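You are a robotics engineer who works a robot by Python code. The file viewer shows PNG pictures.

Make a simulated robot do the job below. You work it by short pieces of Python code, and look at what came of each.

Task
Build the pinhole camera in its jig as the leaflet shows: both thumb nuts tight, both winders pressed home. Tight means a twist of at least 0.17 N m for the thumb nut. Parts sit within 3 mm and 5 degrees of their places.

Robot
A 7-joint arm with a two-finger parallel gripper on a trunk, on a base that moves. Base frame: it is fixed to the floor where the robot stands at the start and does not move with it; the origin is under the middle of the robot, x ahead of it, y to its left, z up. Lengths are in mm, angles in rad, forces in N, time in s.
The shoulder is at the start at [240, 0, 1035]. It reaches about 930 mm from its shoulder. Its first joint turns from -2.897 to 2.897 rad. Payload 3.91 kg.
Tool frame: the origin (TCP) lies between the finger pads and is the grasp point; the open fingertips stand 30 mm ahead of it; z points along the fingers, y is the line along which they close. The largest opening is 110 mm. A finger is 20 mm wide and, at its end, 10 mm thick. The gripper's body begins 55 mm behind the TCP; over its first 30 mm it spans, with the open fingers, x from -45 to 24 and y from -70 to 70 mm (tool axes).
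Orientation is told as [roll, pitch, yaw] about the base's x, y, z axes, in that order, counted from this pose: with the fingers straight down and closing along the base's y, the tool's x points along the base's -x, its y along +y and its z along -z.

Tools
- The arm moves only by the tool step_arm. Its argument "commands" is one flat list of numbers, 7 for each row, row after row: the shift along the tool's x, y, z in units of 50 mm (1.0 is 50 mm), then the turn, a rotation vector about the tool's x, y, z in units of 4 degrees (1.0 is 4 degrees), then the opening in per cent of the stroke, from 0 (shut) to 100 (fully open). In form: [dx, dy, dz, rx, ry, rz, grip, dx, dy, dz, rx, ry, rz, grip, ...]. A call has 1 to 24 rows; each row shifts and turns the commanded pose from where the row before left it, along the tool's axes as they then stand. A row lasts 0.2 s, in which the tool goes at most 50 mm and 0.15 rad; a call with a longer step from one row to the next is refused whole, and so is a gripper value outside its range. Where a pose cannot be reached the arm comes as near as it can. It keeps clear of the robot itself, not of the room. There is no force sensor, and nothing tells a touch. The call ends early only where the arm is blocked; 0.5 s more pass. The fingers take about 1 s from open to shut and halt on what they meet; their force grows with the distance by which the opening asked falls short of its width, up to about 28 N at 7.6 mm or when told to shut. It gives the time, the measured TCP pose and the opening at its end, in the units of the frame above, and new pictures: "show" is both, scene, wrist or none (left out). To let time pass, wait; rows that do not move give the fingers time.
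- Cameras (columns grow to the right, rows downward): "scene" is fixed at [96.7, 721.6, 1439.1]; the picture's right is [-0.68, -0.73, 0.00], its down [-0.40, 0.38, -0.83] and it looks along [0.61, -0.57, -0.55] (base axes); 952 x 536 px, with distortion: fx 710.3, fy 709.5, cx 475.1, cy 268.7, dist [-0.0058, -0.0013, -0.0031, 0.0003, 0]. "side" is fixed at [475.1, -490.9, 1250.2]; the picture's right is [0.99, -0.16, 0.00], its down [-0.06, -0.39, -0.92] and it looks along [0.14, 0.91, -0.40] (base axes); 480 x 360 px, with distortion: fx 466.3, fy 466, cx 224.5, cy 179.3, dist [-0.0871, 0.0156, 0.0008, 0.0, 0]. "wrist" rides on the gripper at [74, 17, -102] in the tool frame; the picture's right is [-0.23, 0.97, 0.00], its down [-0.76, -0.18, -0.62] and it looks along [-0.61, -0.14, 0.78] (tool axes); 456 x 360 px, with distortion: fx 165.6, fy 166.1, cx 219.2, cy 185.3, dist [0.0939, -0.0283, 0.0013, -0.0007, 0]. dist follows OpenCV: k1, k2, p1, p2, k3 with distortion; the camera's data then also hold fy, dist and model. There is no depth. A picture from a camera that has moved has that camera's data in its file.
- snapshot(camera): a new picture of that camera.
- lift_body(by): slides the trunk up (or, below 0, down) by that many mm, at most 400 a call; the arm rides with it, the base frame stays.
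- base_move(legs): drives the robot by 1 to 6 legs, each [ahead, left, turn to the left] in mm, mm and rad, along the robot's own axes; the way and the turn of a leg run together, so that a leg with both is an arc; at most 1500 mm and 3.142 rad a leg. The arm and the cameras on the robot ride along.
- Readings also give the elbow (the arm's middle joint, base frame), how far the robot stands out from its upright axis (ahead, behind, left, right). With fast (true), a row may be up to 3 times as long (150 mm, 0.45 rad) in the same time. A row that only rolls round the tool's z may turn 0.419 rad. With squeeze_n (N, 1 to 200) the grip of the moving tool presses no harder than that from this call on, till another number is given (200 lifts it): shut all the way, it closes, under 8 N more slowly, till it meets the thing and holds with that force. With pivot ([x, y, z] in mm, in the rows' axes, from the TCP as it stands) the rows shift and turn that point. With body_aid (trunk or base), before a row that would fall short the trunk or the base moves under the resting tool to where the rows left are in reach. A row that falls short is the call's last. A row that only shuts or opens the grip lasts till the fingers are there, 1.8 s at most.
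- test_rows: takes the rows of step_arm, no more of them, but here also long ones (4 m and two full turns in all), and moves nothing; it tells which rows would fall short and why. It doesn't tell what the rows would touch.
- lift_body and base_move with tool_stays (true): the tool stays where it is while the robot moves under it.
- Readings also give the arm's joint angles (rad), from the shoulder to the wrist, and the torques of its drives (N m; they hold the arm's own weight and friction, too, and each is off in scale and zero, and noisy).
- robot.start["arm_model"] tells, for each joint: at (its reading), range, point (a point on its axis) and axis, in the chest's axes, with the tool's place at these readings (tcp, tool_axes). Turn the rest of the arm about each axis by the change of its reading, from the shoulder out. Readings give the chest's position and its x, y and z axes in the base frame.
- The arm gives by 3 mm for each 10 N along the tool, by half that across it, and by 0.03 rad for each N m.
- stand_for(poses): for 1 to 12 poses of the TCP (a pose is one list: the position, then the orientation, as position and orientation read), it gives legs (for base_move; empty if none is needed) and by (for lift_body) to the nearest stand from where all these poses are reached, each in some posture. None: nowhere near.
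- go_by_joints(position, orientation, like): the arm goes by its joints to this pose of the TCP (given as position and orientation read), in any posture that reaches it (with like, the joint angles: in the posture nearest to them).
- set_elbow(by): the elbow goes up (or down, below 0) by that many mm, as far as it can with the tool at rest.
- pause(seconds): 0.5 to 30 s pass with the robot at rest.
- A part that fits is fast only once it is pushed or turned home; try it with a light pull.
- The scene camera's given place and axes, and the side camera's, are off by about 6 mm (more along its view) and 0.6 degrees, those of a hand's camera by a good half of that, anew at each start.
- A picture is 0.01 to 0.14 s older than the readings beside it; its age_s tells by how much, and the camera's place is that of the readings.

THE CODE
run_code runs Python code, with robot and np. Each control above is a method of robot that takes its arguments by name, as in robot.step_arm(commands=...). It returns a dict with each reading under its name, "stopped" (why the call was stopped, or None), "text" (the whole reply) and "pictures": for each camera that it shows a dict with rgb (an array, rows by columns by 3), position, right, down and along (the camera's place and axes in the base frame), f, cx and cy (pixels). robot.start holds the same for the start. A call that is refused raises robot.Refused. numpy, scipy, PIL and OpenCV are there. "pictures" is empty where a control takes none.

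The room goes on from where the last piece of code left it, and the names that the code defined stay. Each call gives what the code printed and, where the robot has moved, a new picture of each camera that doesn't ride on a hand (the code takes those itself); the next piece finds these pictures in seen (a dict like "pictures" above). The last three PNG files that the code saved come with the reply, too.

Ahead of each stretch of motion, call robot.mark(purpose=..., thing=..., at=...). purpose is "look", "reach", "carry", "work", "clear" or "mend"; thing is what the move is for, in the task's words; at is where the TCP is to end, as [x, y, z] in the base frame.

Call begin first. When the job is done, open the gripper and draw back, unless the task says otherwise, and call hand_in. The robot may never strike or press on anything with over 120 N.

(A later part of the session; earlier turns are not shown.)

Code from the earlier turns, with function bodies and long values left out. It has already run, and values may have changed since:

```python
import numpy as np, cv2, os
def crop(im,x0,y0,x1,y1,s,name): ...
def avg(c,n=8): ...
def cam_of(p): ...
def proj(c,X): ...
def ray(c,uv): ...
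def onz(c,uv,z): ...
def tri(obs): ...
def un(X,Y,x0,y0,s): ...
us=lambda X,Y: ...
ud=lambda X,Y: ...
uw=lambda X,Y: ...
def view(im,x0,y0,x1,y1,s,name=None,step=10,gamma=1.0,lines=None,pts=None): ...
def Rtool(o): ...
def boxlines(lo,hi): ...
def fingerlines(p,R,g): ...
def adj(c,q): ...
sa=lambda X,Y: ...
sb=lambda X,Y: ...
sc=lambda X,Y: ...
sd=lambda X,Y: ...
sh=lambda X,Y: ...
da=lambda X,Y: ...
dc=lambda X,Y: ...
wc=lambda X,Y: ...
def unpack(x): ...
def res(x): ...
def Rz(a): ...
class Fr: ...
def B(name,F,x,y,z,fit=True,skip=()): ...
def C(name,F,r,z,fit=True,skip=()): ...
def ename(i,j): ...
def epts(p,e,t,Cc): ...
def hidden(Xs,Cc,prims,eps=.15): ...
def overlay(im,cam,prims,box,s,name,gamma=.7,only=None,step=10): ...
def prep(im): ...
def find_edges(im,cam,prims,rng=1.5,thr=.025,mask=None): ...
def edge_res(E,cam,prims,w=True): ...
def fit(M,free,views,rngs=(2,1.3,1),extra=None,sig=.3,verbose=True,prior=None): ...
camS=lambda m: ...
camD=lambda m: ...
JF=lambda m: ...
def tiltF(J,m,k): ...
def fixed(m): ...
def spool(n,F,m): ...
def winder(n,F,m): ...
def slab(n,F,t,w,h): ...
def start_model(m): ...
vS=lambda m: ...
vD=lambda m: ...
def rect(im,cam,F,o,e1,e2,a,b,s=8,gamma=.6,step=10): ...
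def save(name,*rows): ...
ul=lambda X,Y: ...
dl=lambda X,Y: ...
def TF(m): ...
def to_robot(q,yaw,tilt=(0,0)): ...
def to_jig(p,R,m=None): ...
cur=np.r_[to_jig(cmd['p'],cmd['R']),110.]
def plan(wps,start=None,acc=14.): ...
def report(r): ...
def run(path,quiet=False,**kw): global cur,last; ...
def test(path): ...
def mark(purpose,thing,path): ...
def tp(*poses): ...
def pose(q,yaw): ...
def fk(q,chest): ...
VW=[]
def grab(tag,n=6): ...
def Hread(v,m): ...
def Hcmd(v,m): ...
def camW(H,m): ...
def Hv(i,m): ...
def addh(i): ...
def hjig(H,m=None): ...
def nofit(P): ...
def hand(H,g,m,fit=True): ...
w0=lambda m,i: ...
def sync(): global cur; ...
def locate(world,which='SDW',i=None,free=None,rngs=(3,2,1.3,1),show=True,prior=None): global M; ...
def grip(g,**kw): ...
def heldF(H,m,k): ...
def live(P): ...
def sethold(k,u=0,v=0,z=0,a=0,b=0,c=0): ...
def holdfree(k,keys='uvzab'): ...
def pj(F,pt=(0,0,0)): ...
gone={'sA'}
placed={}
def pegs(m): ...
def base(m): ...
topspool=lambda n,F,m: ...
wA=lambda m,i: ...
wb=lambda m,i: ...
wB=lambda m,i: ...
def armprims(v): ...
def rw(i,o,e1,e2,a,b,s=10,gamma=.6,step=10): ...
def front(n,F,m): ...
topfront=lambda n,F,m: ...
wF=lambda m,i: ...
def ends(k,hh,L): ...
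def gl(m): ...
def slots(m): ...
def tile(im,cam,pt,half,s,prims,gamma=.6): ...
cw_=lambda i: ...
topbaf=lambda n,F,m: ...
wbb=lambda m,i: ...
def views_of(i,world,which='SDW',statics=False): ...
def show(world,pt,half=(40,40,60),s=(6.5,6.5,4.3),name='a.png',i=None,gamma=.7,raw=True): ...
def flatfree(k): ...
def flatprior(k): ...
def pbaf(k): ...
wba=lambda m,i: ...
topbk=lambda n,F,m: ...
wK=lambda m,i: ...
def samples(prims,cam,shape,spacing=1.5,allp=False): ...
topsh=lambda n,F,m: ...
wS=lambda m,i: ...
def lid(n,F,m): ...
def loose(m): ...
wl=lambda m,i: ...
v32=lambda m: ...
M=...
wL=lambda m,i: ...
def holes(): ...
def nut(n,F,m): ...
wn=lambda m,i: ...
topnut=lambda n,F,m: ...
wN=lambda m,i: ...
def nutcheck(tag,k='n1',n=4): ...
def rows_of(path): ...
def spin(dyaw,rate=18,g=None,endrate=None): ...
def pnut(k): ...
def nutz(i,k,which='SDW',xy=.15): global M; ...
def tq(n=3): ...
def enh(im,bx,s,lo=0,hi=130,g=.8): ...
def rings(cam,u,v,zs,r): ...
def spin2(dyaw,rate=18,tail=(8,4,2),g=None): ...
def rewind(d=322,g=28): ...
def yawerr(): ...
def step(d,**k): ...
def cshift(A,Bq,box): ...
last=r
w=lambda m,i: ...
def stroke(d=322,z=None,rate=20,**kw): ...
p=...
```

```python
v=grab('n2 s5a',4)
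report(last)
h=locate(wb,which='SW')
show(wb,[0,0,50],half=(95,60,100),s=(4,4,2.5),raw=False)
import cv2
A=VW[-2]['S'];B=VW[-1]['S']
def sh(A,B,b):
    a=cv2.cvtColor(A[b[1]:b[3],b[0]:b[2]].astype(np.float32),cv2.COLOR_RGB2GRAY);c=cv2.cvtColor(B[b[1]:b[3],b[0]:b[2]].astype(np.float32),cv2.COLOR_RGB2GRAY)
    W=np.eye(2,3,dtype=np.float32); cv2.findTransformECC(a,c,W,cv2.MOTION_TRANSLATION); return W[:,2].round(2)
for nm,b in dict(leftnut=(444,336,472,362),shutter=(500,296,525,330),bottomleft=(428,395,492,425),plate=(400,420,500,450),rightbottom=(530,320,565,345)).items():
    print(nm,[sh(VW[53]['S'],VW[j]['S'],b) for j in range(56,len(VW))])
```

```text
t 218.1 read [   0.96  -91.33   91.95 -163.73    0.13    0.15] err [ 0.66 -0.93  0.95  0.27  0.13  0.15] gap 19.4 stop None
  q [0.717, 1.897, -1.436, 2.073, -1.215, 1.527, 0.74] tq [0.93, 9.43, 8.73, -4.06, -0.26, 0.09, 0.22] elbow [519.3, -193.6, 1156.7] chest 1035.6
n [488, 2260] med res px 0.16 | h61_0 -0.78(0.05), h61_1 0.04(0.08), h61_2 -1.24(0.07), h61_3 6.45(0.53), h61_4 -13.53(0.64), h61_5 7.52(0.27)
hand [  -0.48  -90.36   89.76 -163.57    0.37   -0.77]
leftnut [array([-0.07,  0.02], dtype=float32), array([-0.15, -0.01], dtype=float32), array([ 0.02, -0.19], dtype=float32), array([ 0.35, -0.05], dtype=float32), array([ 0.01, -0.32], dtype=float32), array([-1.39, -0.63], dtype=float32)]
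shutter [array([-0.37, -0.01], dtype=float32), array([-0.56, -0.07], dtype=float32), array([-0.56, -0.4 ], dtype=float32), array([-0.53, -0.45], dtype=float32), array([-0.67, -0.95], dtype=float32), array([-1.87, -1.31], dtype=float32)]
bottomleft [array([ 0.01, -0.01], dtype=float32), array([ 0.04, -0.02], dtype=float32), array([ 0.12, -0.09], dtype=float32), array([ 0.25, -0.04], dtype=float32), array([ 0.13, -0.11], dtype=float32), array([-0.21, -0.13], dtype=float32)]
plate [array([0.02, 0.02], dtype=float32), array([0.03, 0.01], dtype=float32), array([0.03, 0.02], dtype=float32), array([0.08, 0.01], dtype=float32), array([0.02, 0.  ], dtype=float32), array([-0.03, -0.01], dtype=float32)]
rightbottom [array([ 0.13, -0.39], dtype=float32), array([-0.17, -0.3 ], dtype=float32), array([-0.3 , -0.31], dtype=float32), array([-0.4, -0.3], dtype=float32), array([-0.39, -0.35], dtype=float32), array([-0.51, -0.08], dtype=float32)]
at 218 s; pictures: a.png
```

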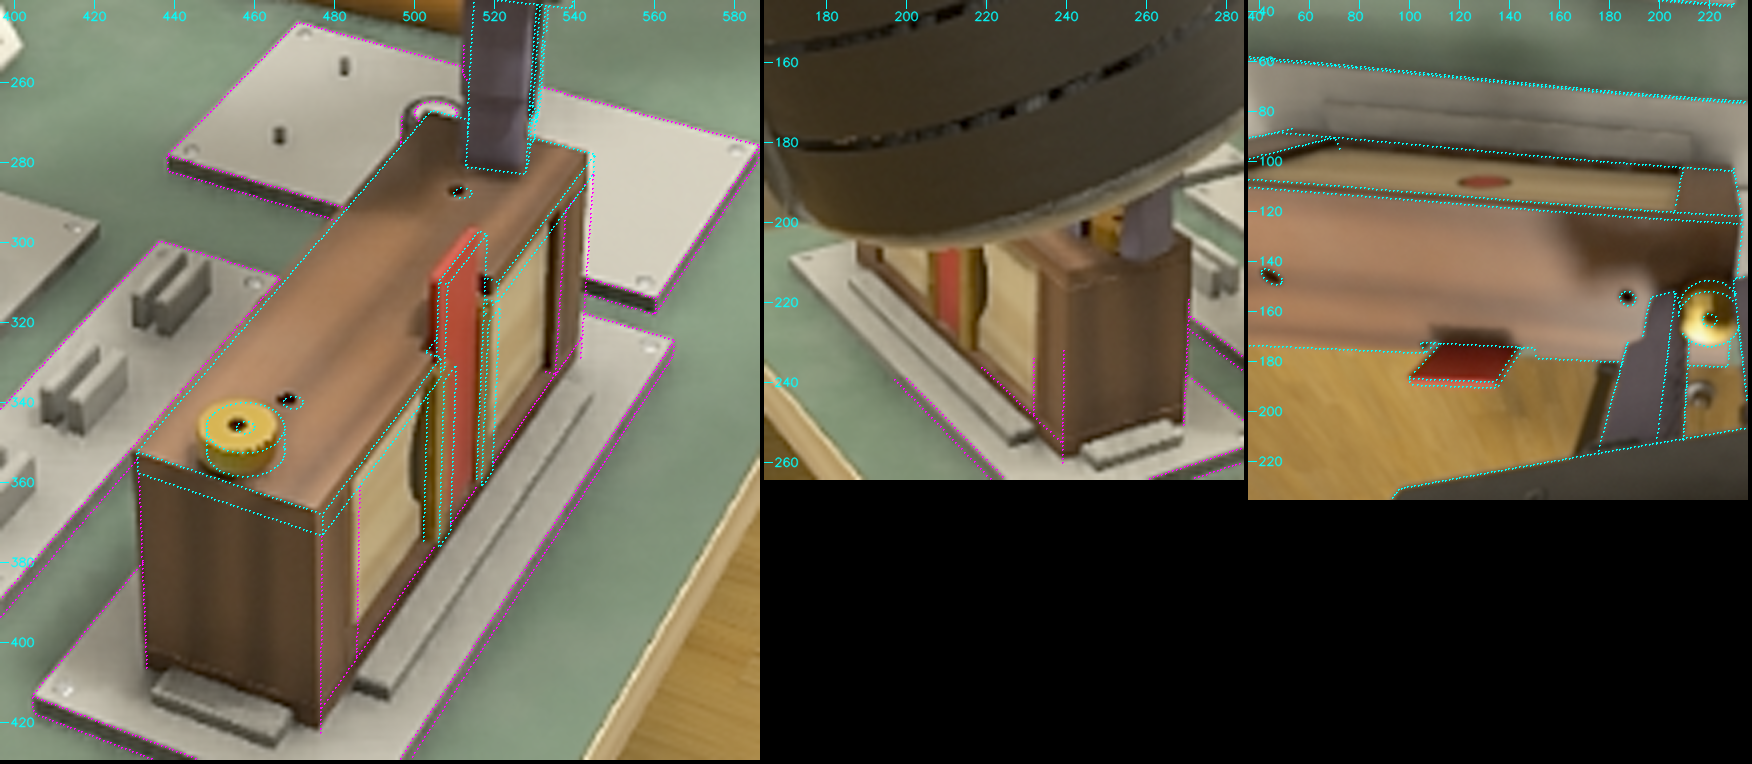

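```python
p=spin2(-85,rate=16,tail=(9,5)); t=np.minimum(1,np.arange(1,len(p)+1)/3); p[:,2]-=2.0*t; p[:,0]-=.7*t
mark('work','right thumb nut',p); run(p)
print('lag',yawerr())
v=grab('n2 s5b',4)
for nm,b in dict(leftnut=(444,336,472,362),shutter=(500,296,525,330),bottomleft=(428,395,492,425)).items():
    print(nm,sh(VW[53]['S'],VW[-1]['S'],b))
```

```text
t 219.9 read [  1.4  -90.63  90.86 111.63   0.2   -0.23] err [ 1.8  -0.23  1.86  0.63  0.2  -0.23] gap 19.6 stop None
  q [0.719, 1.895, -1.435, 2.082, -1.222, 1.522, 2.224] tq [2.08, 9.51, 6.59, -4.42, -0.43, 0.39, 0.5] elbow [520.0, -197.6, 1153.8] chest 1035.2
lag 0.6295303506494747
leftnut [-0.17 -0.02]
shutter [-0.72 -0.29]
bottomleft [ 0.06 -0.05]
at 220 s; pictures: scene, side
```

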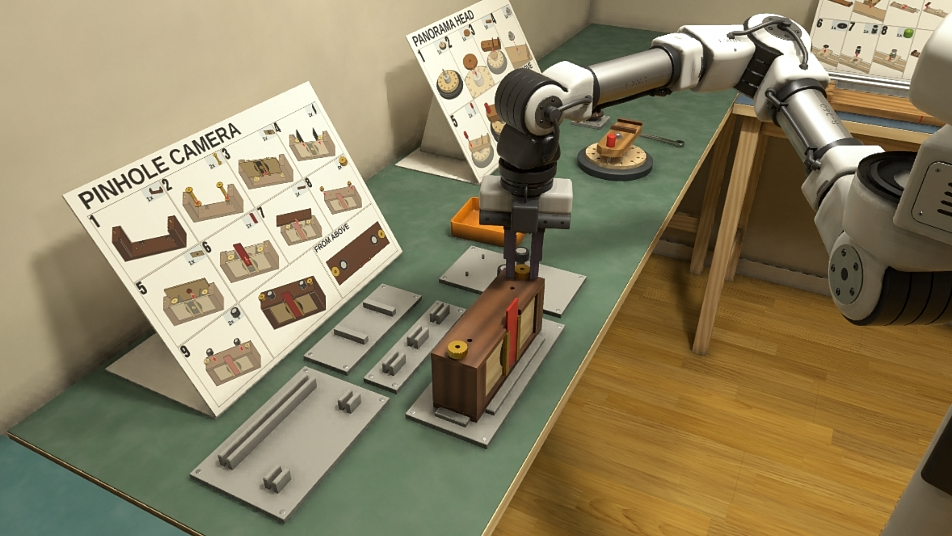

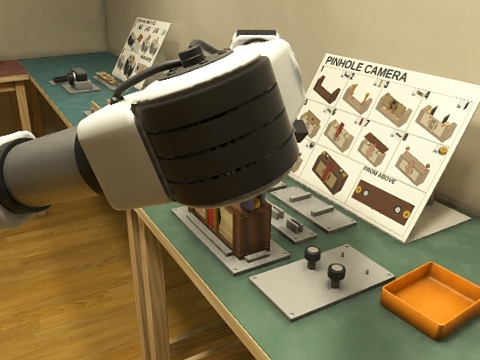

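```python
x=cur.copy(); x[6]=32
p=np.vstack([x,plan([dict(z=116,g=36,s=24,r=13),dict(u=59.8,v=-171.8,z=112,yaw=-255,g=40,r=32),dict(z=39)],start=x)])
print(len(p)); print(p.round(1))
robot.mark(purpose='clear',thing='right thumb nut',at=[round(float(a),1) for a in to_robot(x[:3],x[3])[0]])
run(p[:1],quiet=True)
mark('reach','first winder',p); run(p[1:])
v=grab('w1 hover',4)
h=locate(wn,which='SDW',free={'w1u':2,'w1v':2,'w2u':2,'w2v':2},rngs=(4,3,2,1.3,1))
M['NRz']=98.3; print('nuts',nutz(len(VW)-1,'NR'),nutz(len(VW)-1,'NL'))
show(wn,[60,-172,30],half=(50,50,70),s=(5,5,3.5))
```

```text
10
[[  -0.4  -90.4   89.  -249.     0.     0.    32. ]
 [  -0.4  -90.4   98.  -249.     0.     0.    33.3]
 [   2.   -93.6  113.2 -249.2    0.     0.    35.8]
 [  12.1 -107.3  115.2 -250.2    0.     0.    36.8]
 [  29.4 -130.7  114.  -252.     0.     0.    38. ]
 [  46.6 -154.   112.  -253.7    0.     0.    39.1]
 [  58.2 -169.7   95.9 -254.8    0.     0.    39.9]
 [  59.8 -171.8   68.8 -255.     0.     0.    40. ]
 [  59.8 -171.8   47.  -255.     0.     0.    40. ]
 [  59.8 -171.8   39.  -255.     0.     0.    40. ]]
t 223.0 read [  59.78 -171.36   37.5   105.27   -0.02    0.05] err [-0.02  0.44 -1.5   0.27 -0.02  0.05] gap 39.6 stop None
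  q [0.761, 1.806, -1.573, 1.894, -1.346, 1.496, 2.079] tq [-0.33, 11.2, 9.22, -2.36, -0.07, 0.19, 0.06] elbow [519.1, -215.3, 1116.9] chest 1035.1
Traceback (most recent call last):
  File "code33", line 6, in f
    W=world(m,i); H=Hv(i,m)
  File "code55", line 10, in <lambda>
    wn=lambda m,i:[{**p,'live':True} if p['n'][0] in 'nw' else p for p in base(m)]
                                                                          ~~~~^^^
  File "code18", line 16, in base
    P=fixed(m)+pegs(m)+sum([x for k,x in loose(m).items() if k not in gone],[])
      ~~~~~^^^
  File "code7", line 145, in fixed
    for k in 'JSRF': P.append(B('pl'+k,J.sub([m[k+'u'],m[k+'v'],0],m[k+'th']*deg),(-m[k+'w'],m[k+'w']),(-m[k+'l'],m[k+'l']),(-m['pt'],0)))
                              ~^^^^^^^^^^^^^^^^^^^^^^^^^^^^^^^^^^^^^^^^^^^^^^^^^^^^^^^^^^^^^^^^^^^^^^^^^^^^^^^^^^^^^^^^^^^^^^^^^^^^^^^^^^
TypeError: 'numpy.ndarray' object is not callable
at 223 s; pictures: scene, side
```

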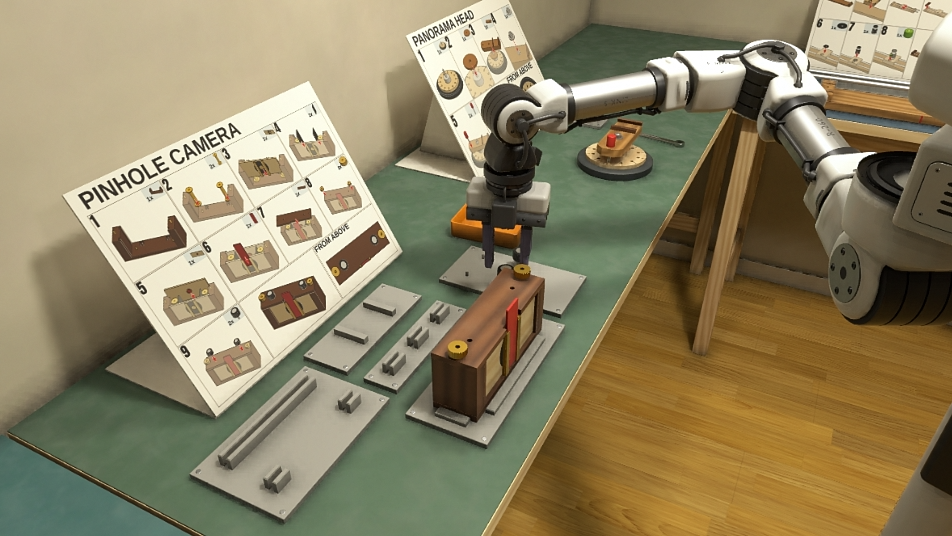

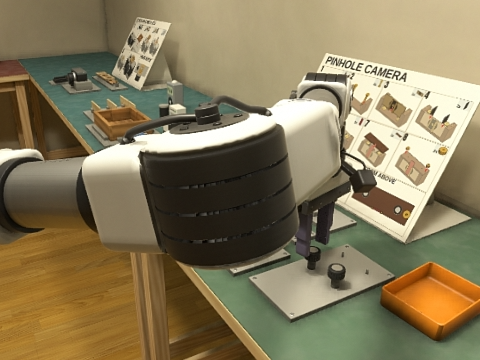

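```python
import linecache
exec(linecache.getlines('code7')[14])
h=locate(wn,which='SDW',free={'w1u':2,'w1v':2,'w2u':2,'w2v':2},rngs=(4,3,2,1.3,1))
M['NRz']=98.3; print('nuts',nutz(len(VW)-1,'NR'),nutz(len(VW)-1,'NL'))
show(wn,[60,-172,30],half=(50,50,70),s=(5,5,3.5))
print({k:round(M[k],2) for k in M if k.startswith('w')})
S_=VW[-1]['S']
save('l.png',[view(S_,170,320,280,400,7,None,gamma=1,step=50),view(S_,250,265,340,345,7,None,gamma=1,step=50)])
```

```text
n [761, 110, 1118] med res px 0.15 | h63_0 -0.56(0.05), h63_1 0.30(0.05), h63_2 -1.30(0.08), h63_3 -2.13(0.98), h63_4 1.35(0.68), h63_5 6.95(0.64), w1u 60.09(0.12), w1v -171.73(0.18), w2u 59.91(0.11), w2v -227.83(0.08)
hand [  59.24 -171.5    37.7   105.4    -0.12    0.08]
n [730, 72, 1116] med res px 0.15 | h63_0 -0.56(0.05), h63_1 0.30(0.05), h63_2 -1.30(0.08), h63_3 -2.10(0.95), h63_4 1.35(0.67), h63_5 6.99(0.62), NRu 0.13(0.13), NRv -89.95(0.15), NRz 98.17(0.22)
hand [  59.24 -171.5    37.7   105.4    -0.12    0.08]
n [727, 72, 1117] med res px 0.15 | h63_0 -0.57(0.05), h63_1 0.30(0.05), h63_2 -1.30(0.08), h63_3 -2.11(0.95), h63_4 1.29(0.67), h63_5 6.98(0.62), NLu 0.18(0.12), NLv 90.10(0.14), NLz 98.38(0.20)
hand [  59.23 -171.5    37.7   105.4    -0.12    0.07]
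nuts 98.1739059696752 98.38180431067975
{'wr': np.float64(12.48), 'wz0': np.float64(19.69), 'wz1': np.float64(33.47), 'wcap': np.float64(7.8), 'w1u': np.float64(60.09), 'w1v': np.float64(-171.73), 'w2u': np.float64(59.91), 'w2v': np.float64(-227.83)}
at 223 s; pictures: a.png, l.png
```

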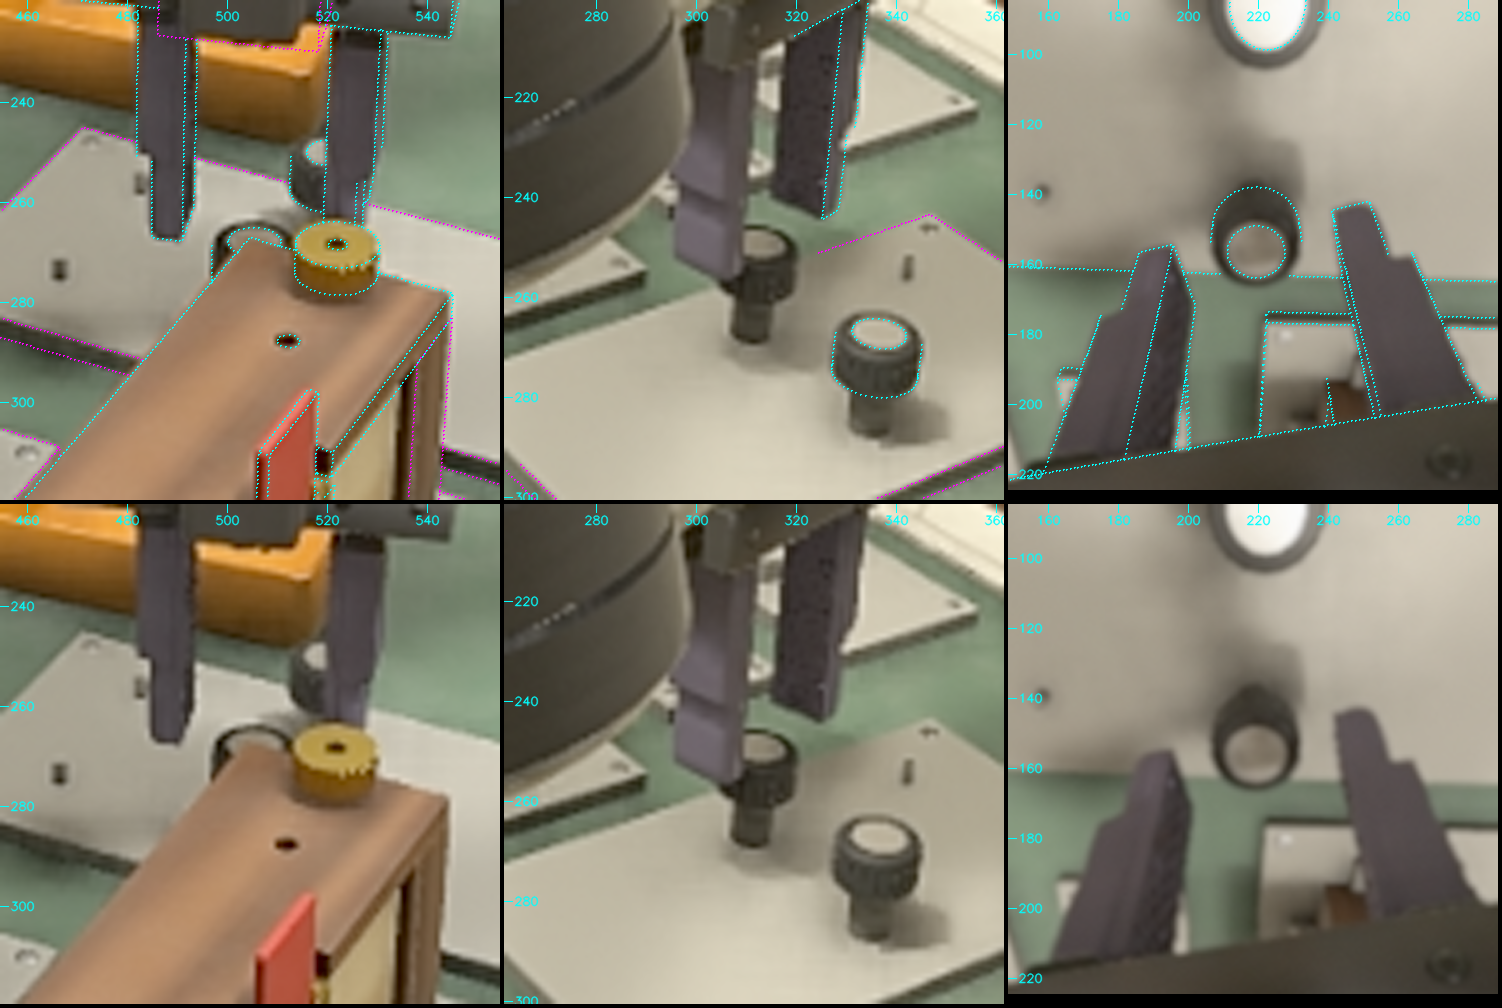

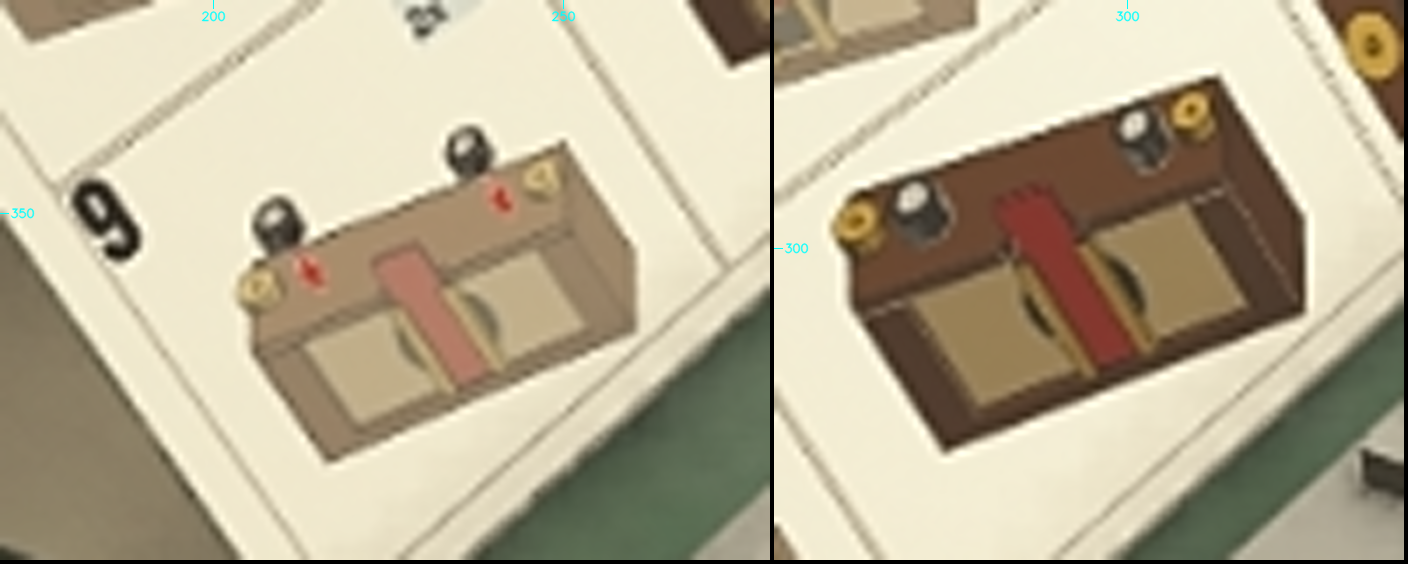

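```python
p=plan([dict(u=60.5,v=-172.1,z=22.6,g=34,s=12)]); y=p[-1].copy(); y[6]=0; p=np.vstack([p,y])
mark('reach','first winder',p); run(p,squeeze_n=200)
v=grab('w1 held',4)
h=locate(wn,which='SDW',free={'w1u':1,'w1v':1},rngs=(3,2,1.3,1))
show(wn,[60,-172,30],half=(50,50,70),s=(5,5,3.5))
```

```text
t 224.4 read [  61.21 -172.61   22.7   105.16    0.02    0.12] err [ 0.71 -0.51  0.1   0.16  0.02  0.12] gap 23.0 stop None
  q [0.756, 1.789, -1.602, 1.895, -1.372, 1.475, 2.086] tq [-0.95, 10.55, 9.48, -2.2, -0.13, 0.24, 0.02] elbow [521.2, -216.7, 1112.8] chest 1035.1
n [738, 97, 1116] med res px 0.14 | h64_0 0.29(0.05), h64_1 -0.11(0.04), h64_2 -0.17(0.07), h64_3 -2.79(0.95), h64_4 0.71(0.70), h64_5 2.07(0.63), w1u 60.31(0.17), w1v -171.60(0.18)
hand [  60.79 -172.21   22.43  105.12   -0.16    0.04]
at 224 s; pictures: scene, side, a.png
```

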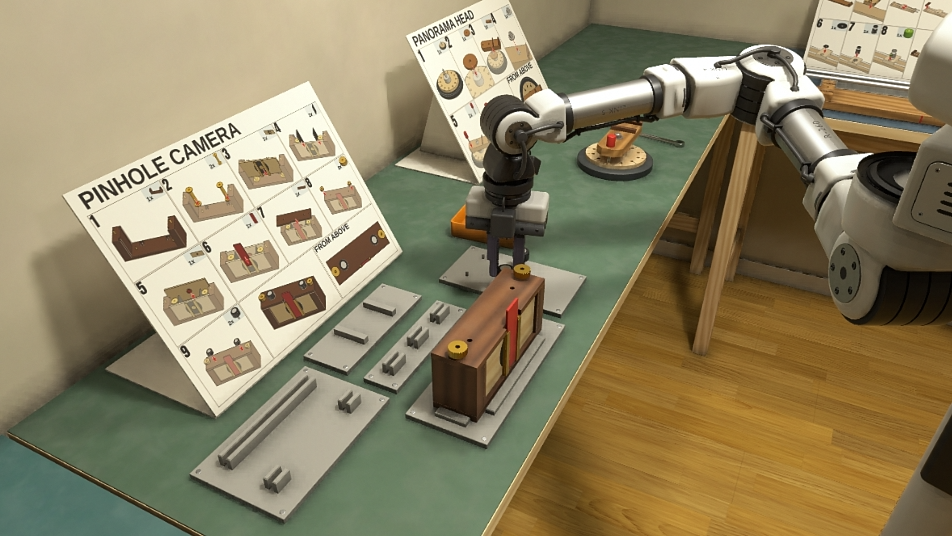

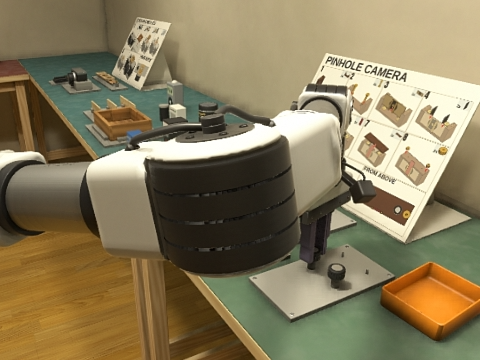

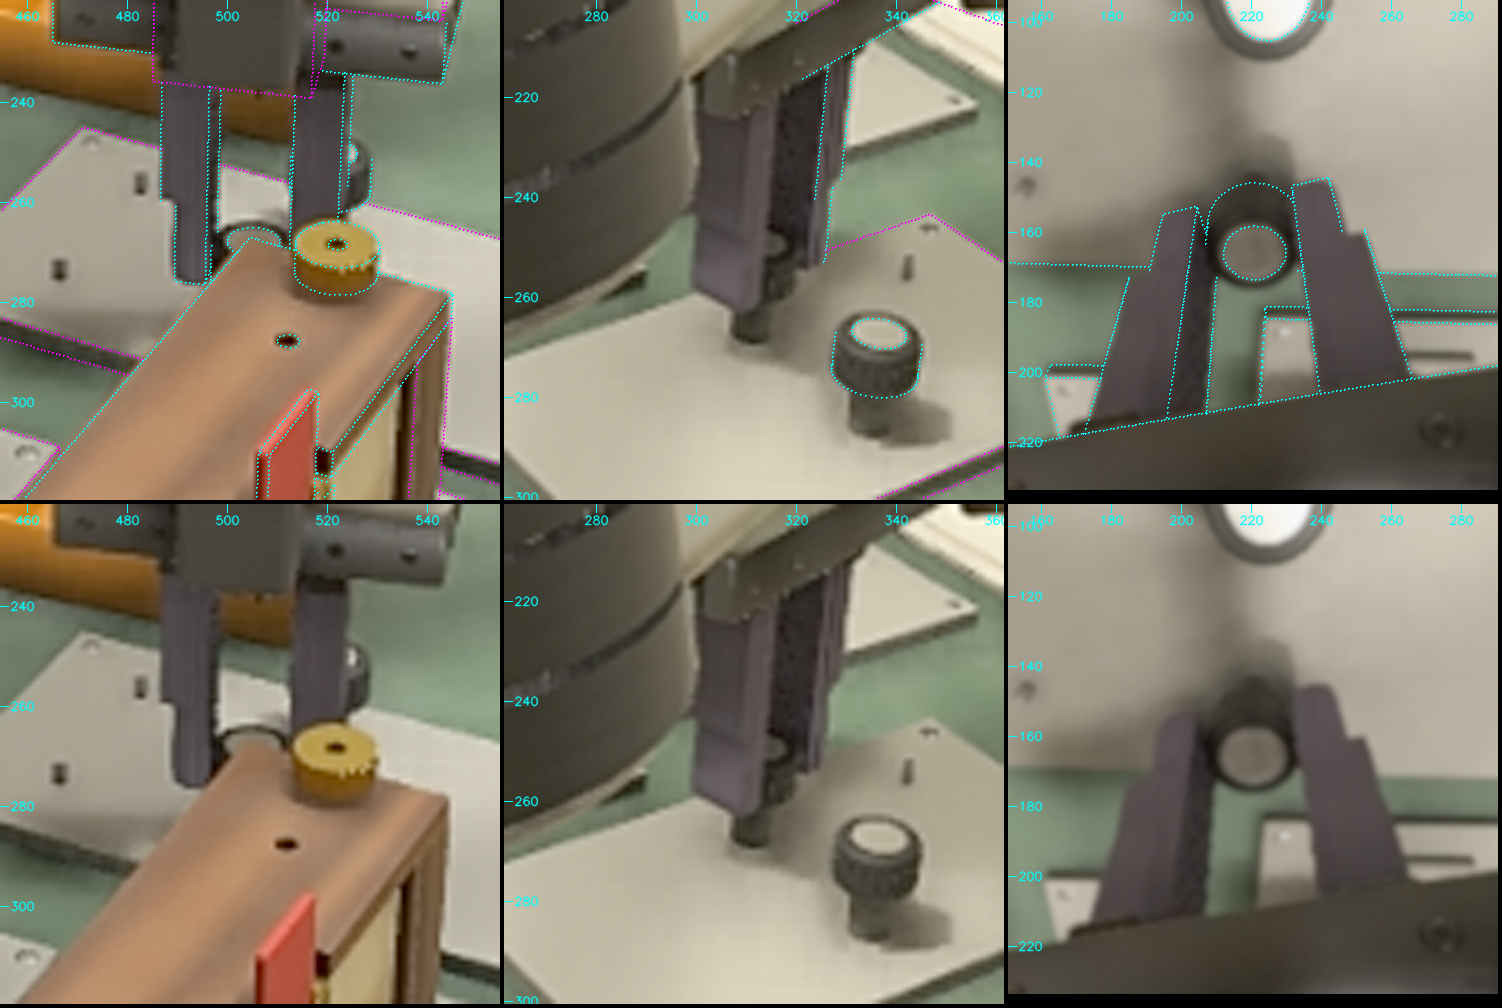

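```python
gone.add('w1'); sethold('w1',0,0,11.0)
p=plan([dict(z=52,s=14,r=2),dict(z=135,r=32),dict(u=0,v=59.8,z=133,r=12),dict(z=118,s=14)])
print(len(p)); mark('carry','first winder',p); run(p)
v=grab('w1 over hole',6)
ww=lambda k:(lambda m,i:base(m)+live(winder(k,heldF(Hv(i,m),m,k),m)))
h=locate(ww('w1'),which='SDW',free={'w1_u':.5,'w1_v':.7,'w1_z':.3},rngs=(3,2,1.3,1))
print(pj(heldF(Hv(len(VW)-1,M),M,'w1')))
show(ww('w1'),[0,60,105],half=(35,35,50),s=(7,7,4.9))
```

```text
14
t 227.7 read [ -1.58  58.82 118.08 105.1    0.02   0.12] err [-1.58 -0.98  0.08  0.1   0.02  0.12] gap 23.0 stop None
  q [0.319, 1.955, -1.435, 1.953, -1.162, 1.548, 2.615] tq [0.07, 10.53, 8.28, -4.15, -0.14, 0.09, 0.12] elbow [567.1, -71.2, 1174.1] chest 1032.8
n [762, 404, 1475] med res px 0.14 | h65_0 -1.44(0.04), h65_1 0.38(0.08), h65_2 -0.49(0.10), h65_3 -2.64(0.85), h65_4 1.12(0.42), h65_5 3.50(0.56), w1_u -0.14(0.13), w1_v -0.27(0.14), w1_z 11.13(0.15)
hand [ -1.44  60.18 117.51 105.2   -0.15   0.06]
[  -1.36   60.52  128.64   -0.12   -0.21 -164.8 ]
at 228 s; pictures: scene, side, a.png
```

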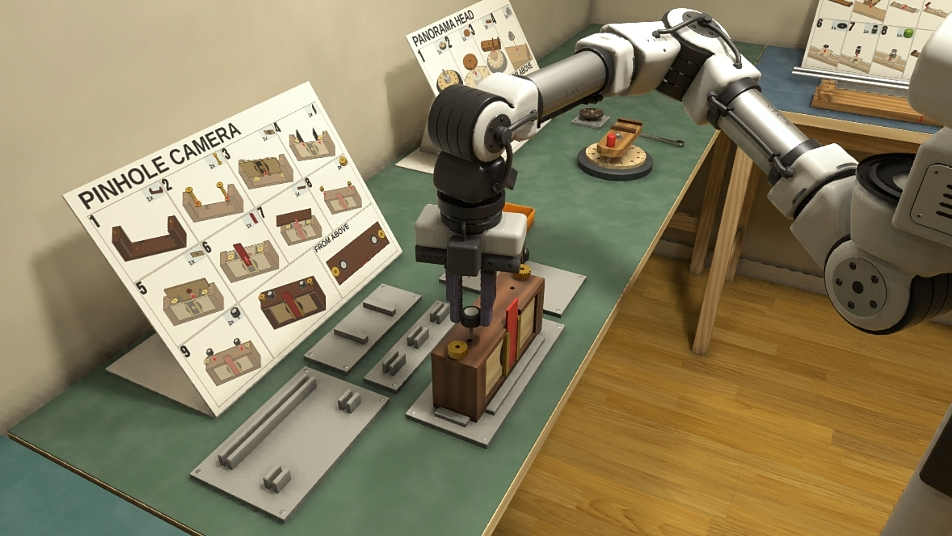

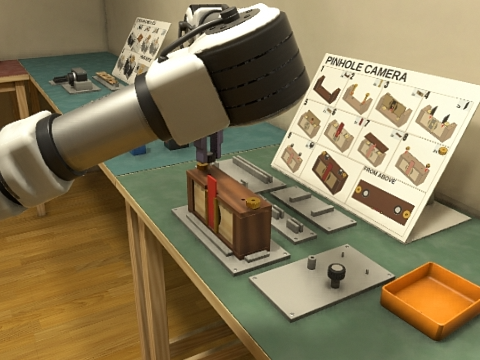

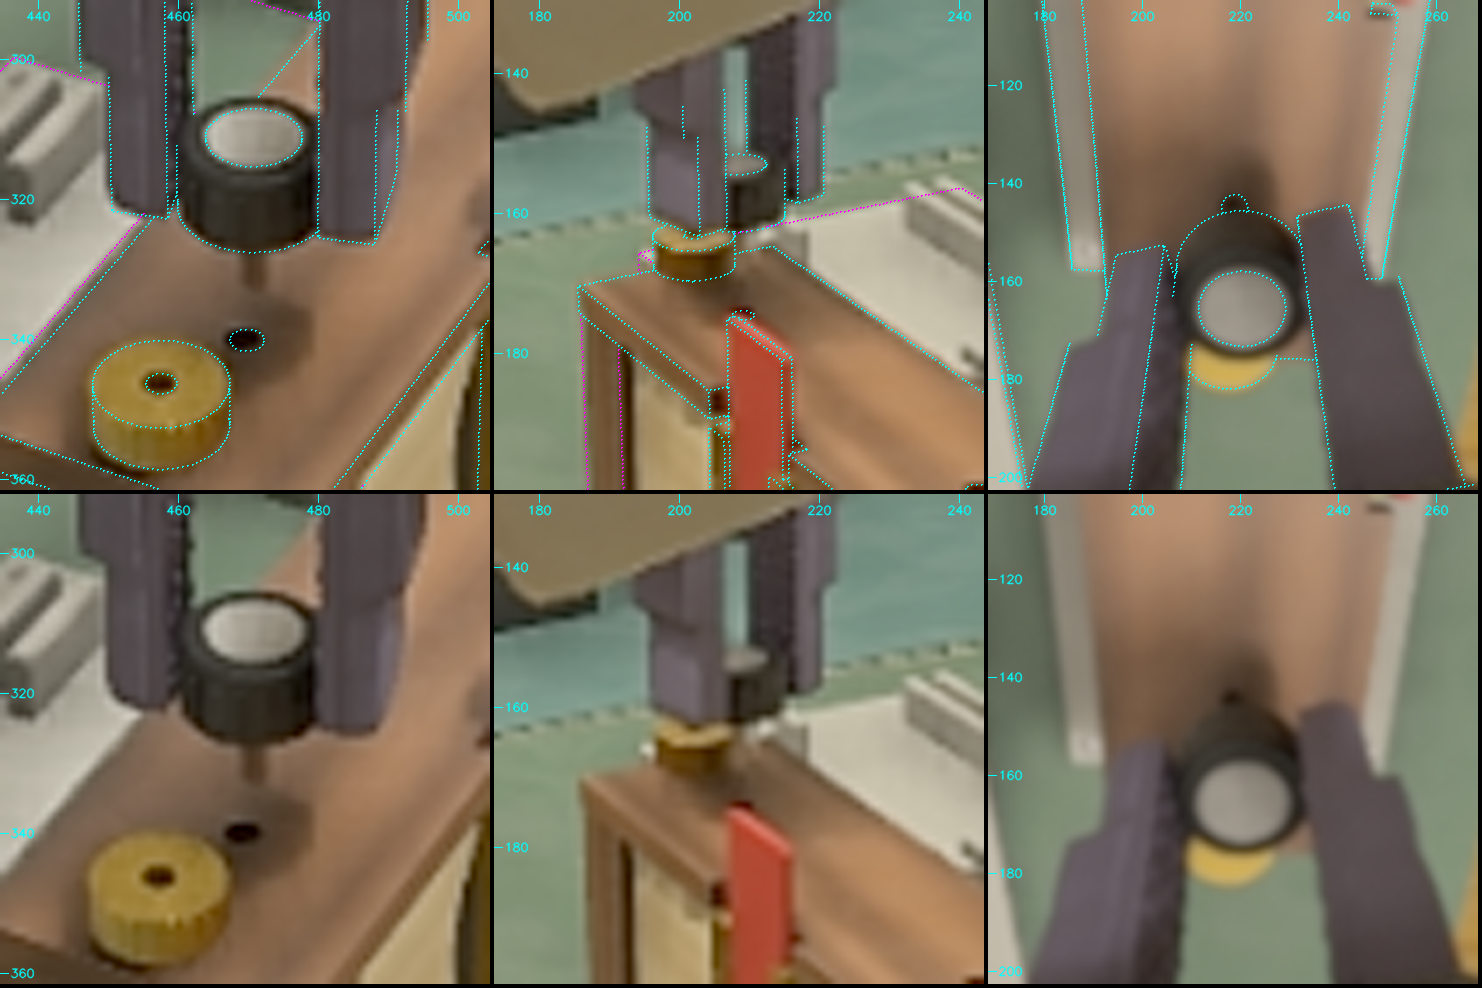

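```python
M.update(sr=2.0,sl=32.)
def winder2(n,F,m): return winder(n,F,m)+[C(n+'shaft',F,m['sr'],(-m['sl'],m['wz0']-m['wz1']),skip=('top',))]
ww=lambda k:(lambda m,i:base(m)+live(winder2(k,heldF(Hv(i,m),m,k),m)))
h=locate(ww('w1'),which='SDW',free={'w1_u':.5,'w1_v':.7,'w1_z':.3,'w1_a':1,'w1_b':1,'sr':.5,'sl':2},rngs=(2,1.3,1))
F_=heldF(Hv(len(VW)-1,M),M,'w1'); print(pj(F_), pj(F_,[0,0,-M['sl']]))
show(ww('w1'),[0,60,95],half=(20,20,30),s=(12,12,8))
```

```text
n [768, 403, 1474] med res px 0.14 | h65_0 -1.44(0.04), h65_1 0.38(0.08), h65_2 -0.51(0.10), h65_3 -2.55(0.85), h65_4 1.13(0.42), h65_5 3.49(0.56), w1_u -0.08(0.13), w1_v -0.31(0.15), w1_z 11.21(0.15), w1_a 0.10(0.70), w1_b 0.18(0.55), sr 2.14(0.22), sl 29.92(0.73)
hand [ -1.44  60.18 117.49 105.2   -0.15   0.06]
[  -1.43   60.53  128.7     0.15   -0.31 -164.8 ] [  -1.36   60.42   98.78    0.15   -0.31 -164.8 ]
at 228 s; pictures: a.png
```

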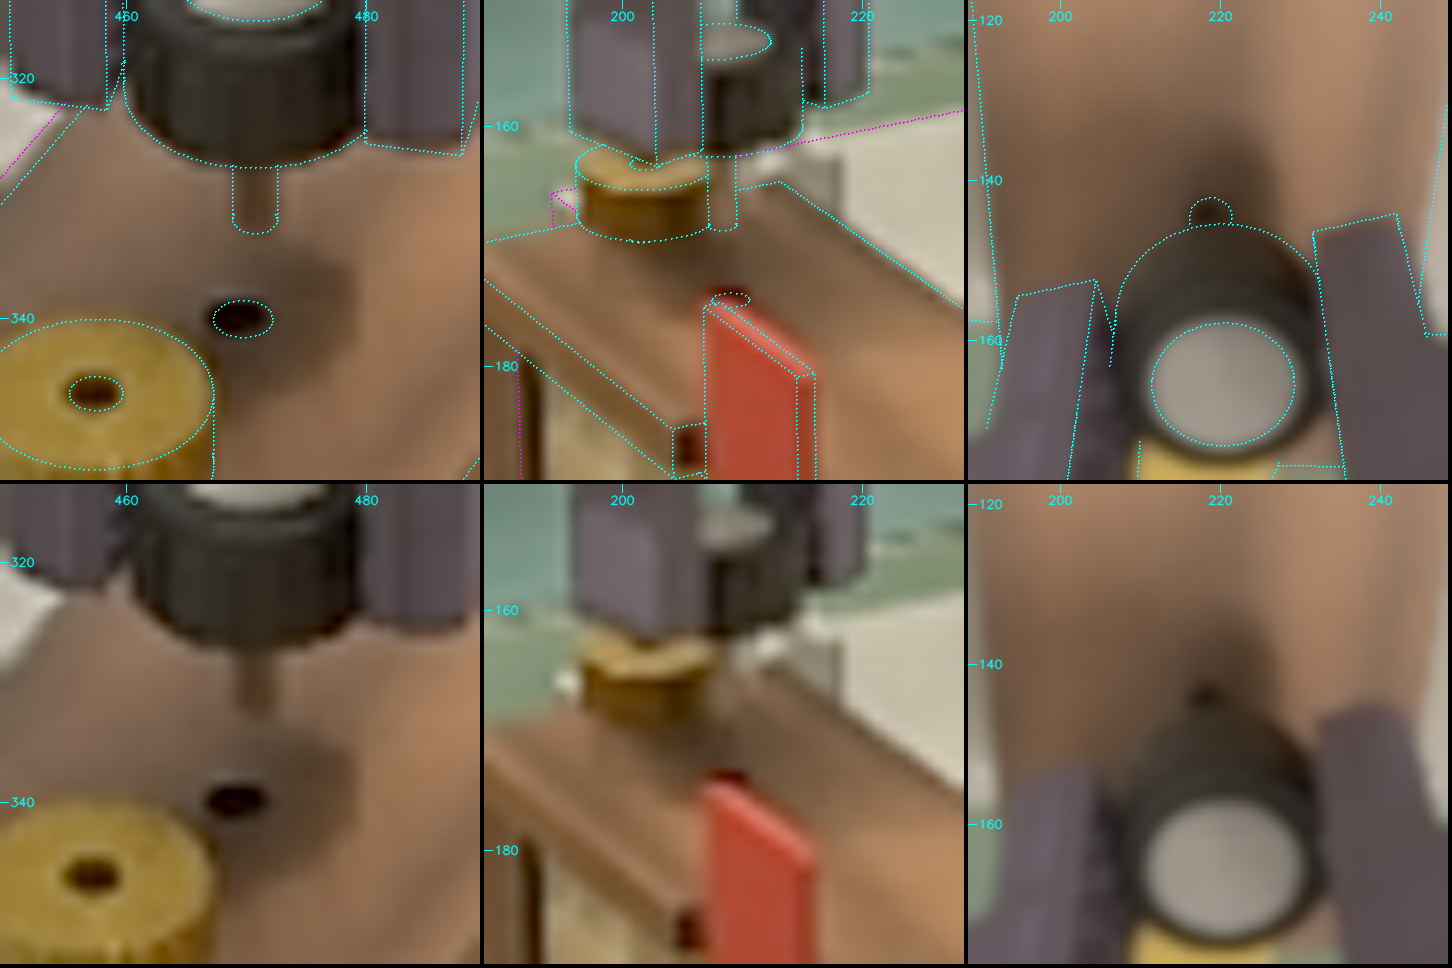

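```python
p=plan([dict(u=1.1,v=59.8,z=109.5,s=5)])
mark('carry','first winder',p); run(p)
def wcheck(tag,k,n=5,which='SDW',pt=None):
    v=grab(tag,n)
    h=locate(ww(k),which=which,free={k+'_u':.2,k+'_v':.3,k+'_z':.5},rngs=(3,2,1.3,1),prior={k+'_u':M[k+'_u'],k+'_v':M[k+'_v']})
    F_=heldF(Hv(len(VW)-1,M),M,k); print('top',pj(F_)[:3],'end',pj(F_,[0,0,-M['sl']])[:3])
    show(ww(k),pt or [0,cur[1],95],half=(24,24,30),s=(10,10,8))
wcheck('w1 b','w1')
```

```text
t 228.6 read [ -0.16  59.82 109.69 105.16   0.08   0.14] err [-1.26  0.02  0.19  0.16  0.08  0.14] gap 23.0 stop None
  q [0.318, 1.948, -1.45, 1.958, -1.175, 1.536, 2.615] tq [-0.26, 9.41, 8.24, -4.64, -0.06, 0.22, 0.0] elbow [567.1, -72.3, 1170.4] chest 1032.8
n [739, 396, 1475] med res px 0.13 | h66_0 -1.62(0.05), h66_1 0.30(0.07), h66_2 -0.32(0.10), h66_3 -1.99(0.87), h66_4 0.84(0.43), h66_5 4.35(0.55), w1_u -0.01(0.11), w1_v -0.30(0.14), w1_z 11.30(0.16)
hand [ -0.52  60.1  109.18 105.25  -0.11   0.05]
top [ -0.58  60.41 120.48] end [-0.51 60.33 90.56]
at 229 s; pictures: scene, side, a.png
```

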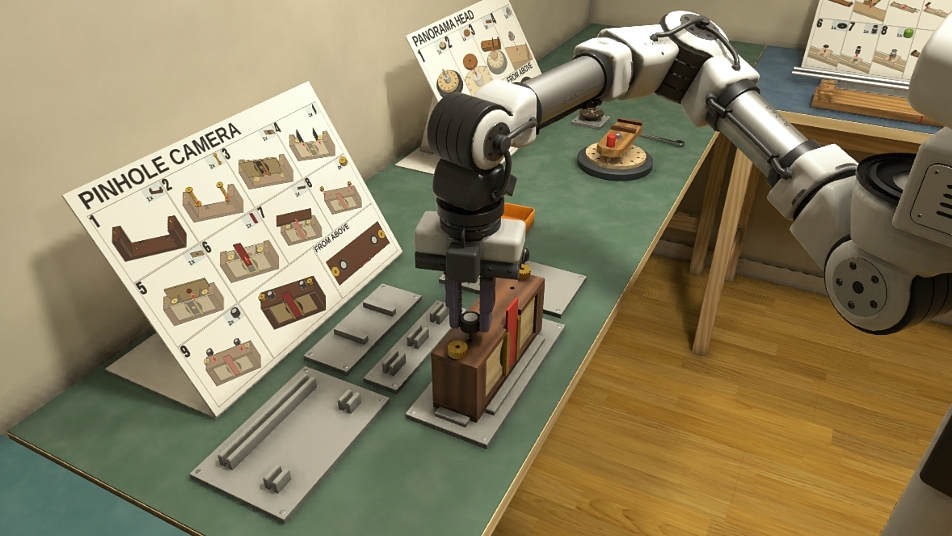

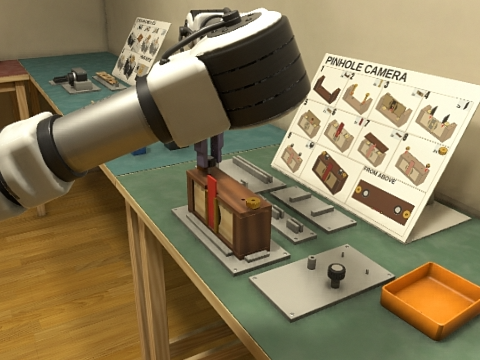

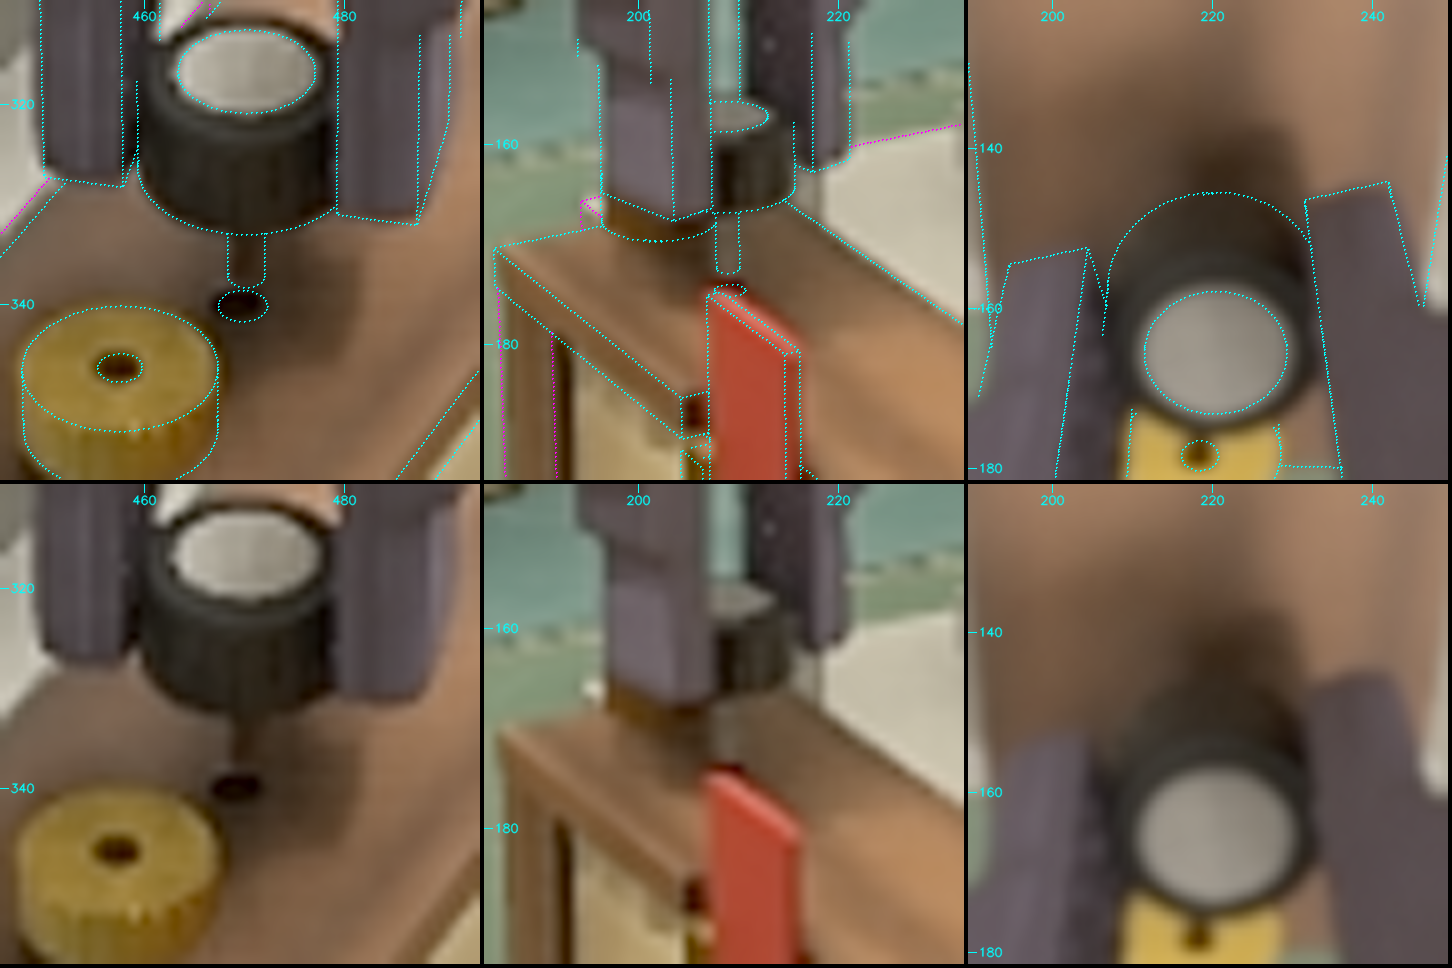

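```python
p=plan([dict(u=1.9,v=59.9,z=107.5,s=3,r=1),dict(z=99,s=3.5)])
mark('carry','first winder',p); run(p)
wcheck('w1 c','w1')
```

```text
t 229.7 read [  1.84  59.25  98.29 105.16  -0.01   0.23] err [-0.06 -0.65 -0.71  0.16 -0.01  0.23] gap 23.0 stop None
  q [0.314, 1.936, -1.471, 1.963, -1.194, 1.52, 2.618] tq [-0.34, 9.88, 8.83, -3.34, -0.1, 0.09, 0.1] elbow [569.3, -70.3, 1164.6] chest 1032.8
n [715, 392, 1523] med res px 0.14 | h67_0 -1.12(0.04), h67_1 0.27(0.07), h67_2 -0.93(0.10), h67_3 -3.41(0.81), h67_4 0.43(0.45), h67_5 4.56(0.53), w1_u -0.16(0.12), w1_v -0.25(0.15), w1_z 11.29(0.18)
hand [  0.78  60.17  98.07 105.26  -0.2    0.02]
top [  0.87  60.49 109.36] end [ 0.96 60.36 79.44]
at 230 s; pictures: scene, side, a.png
```

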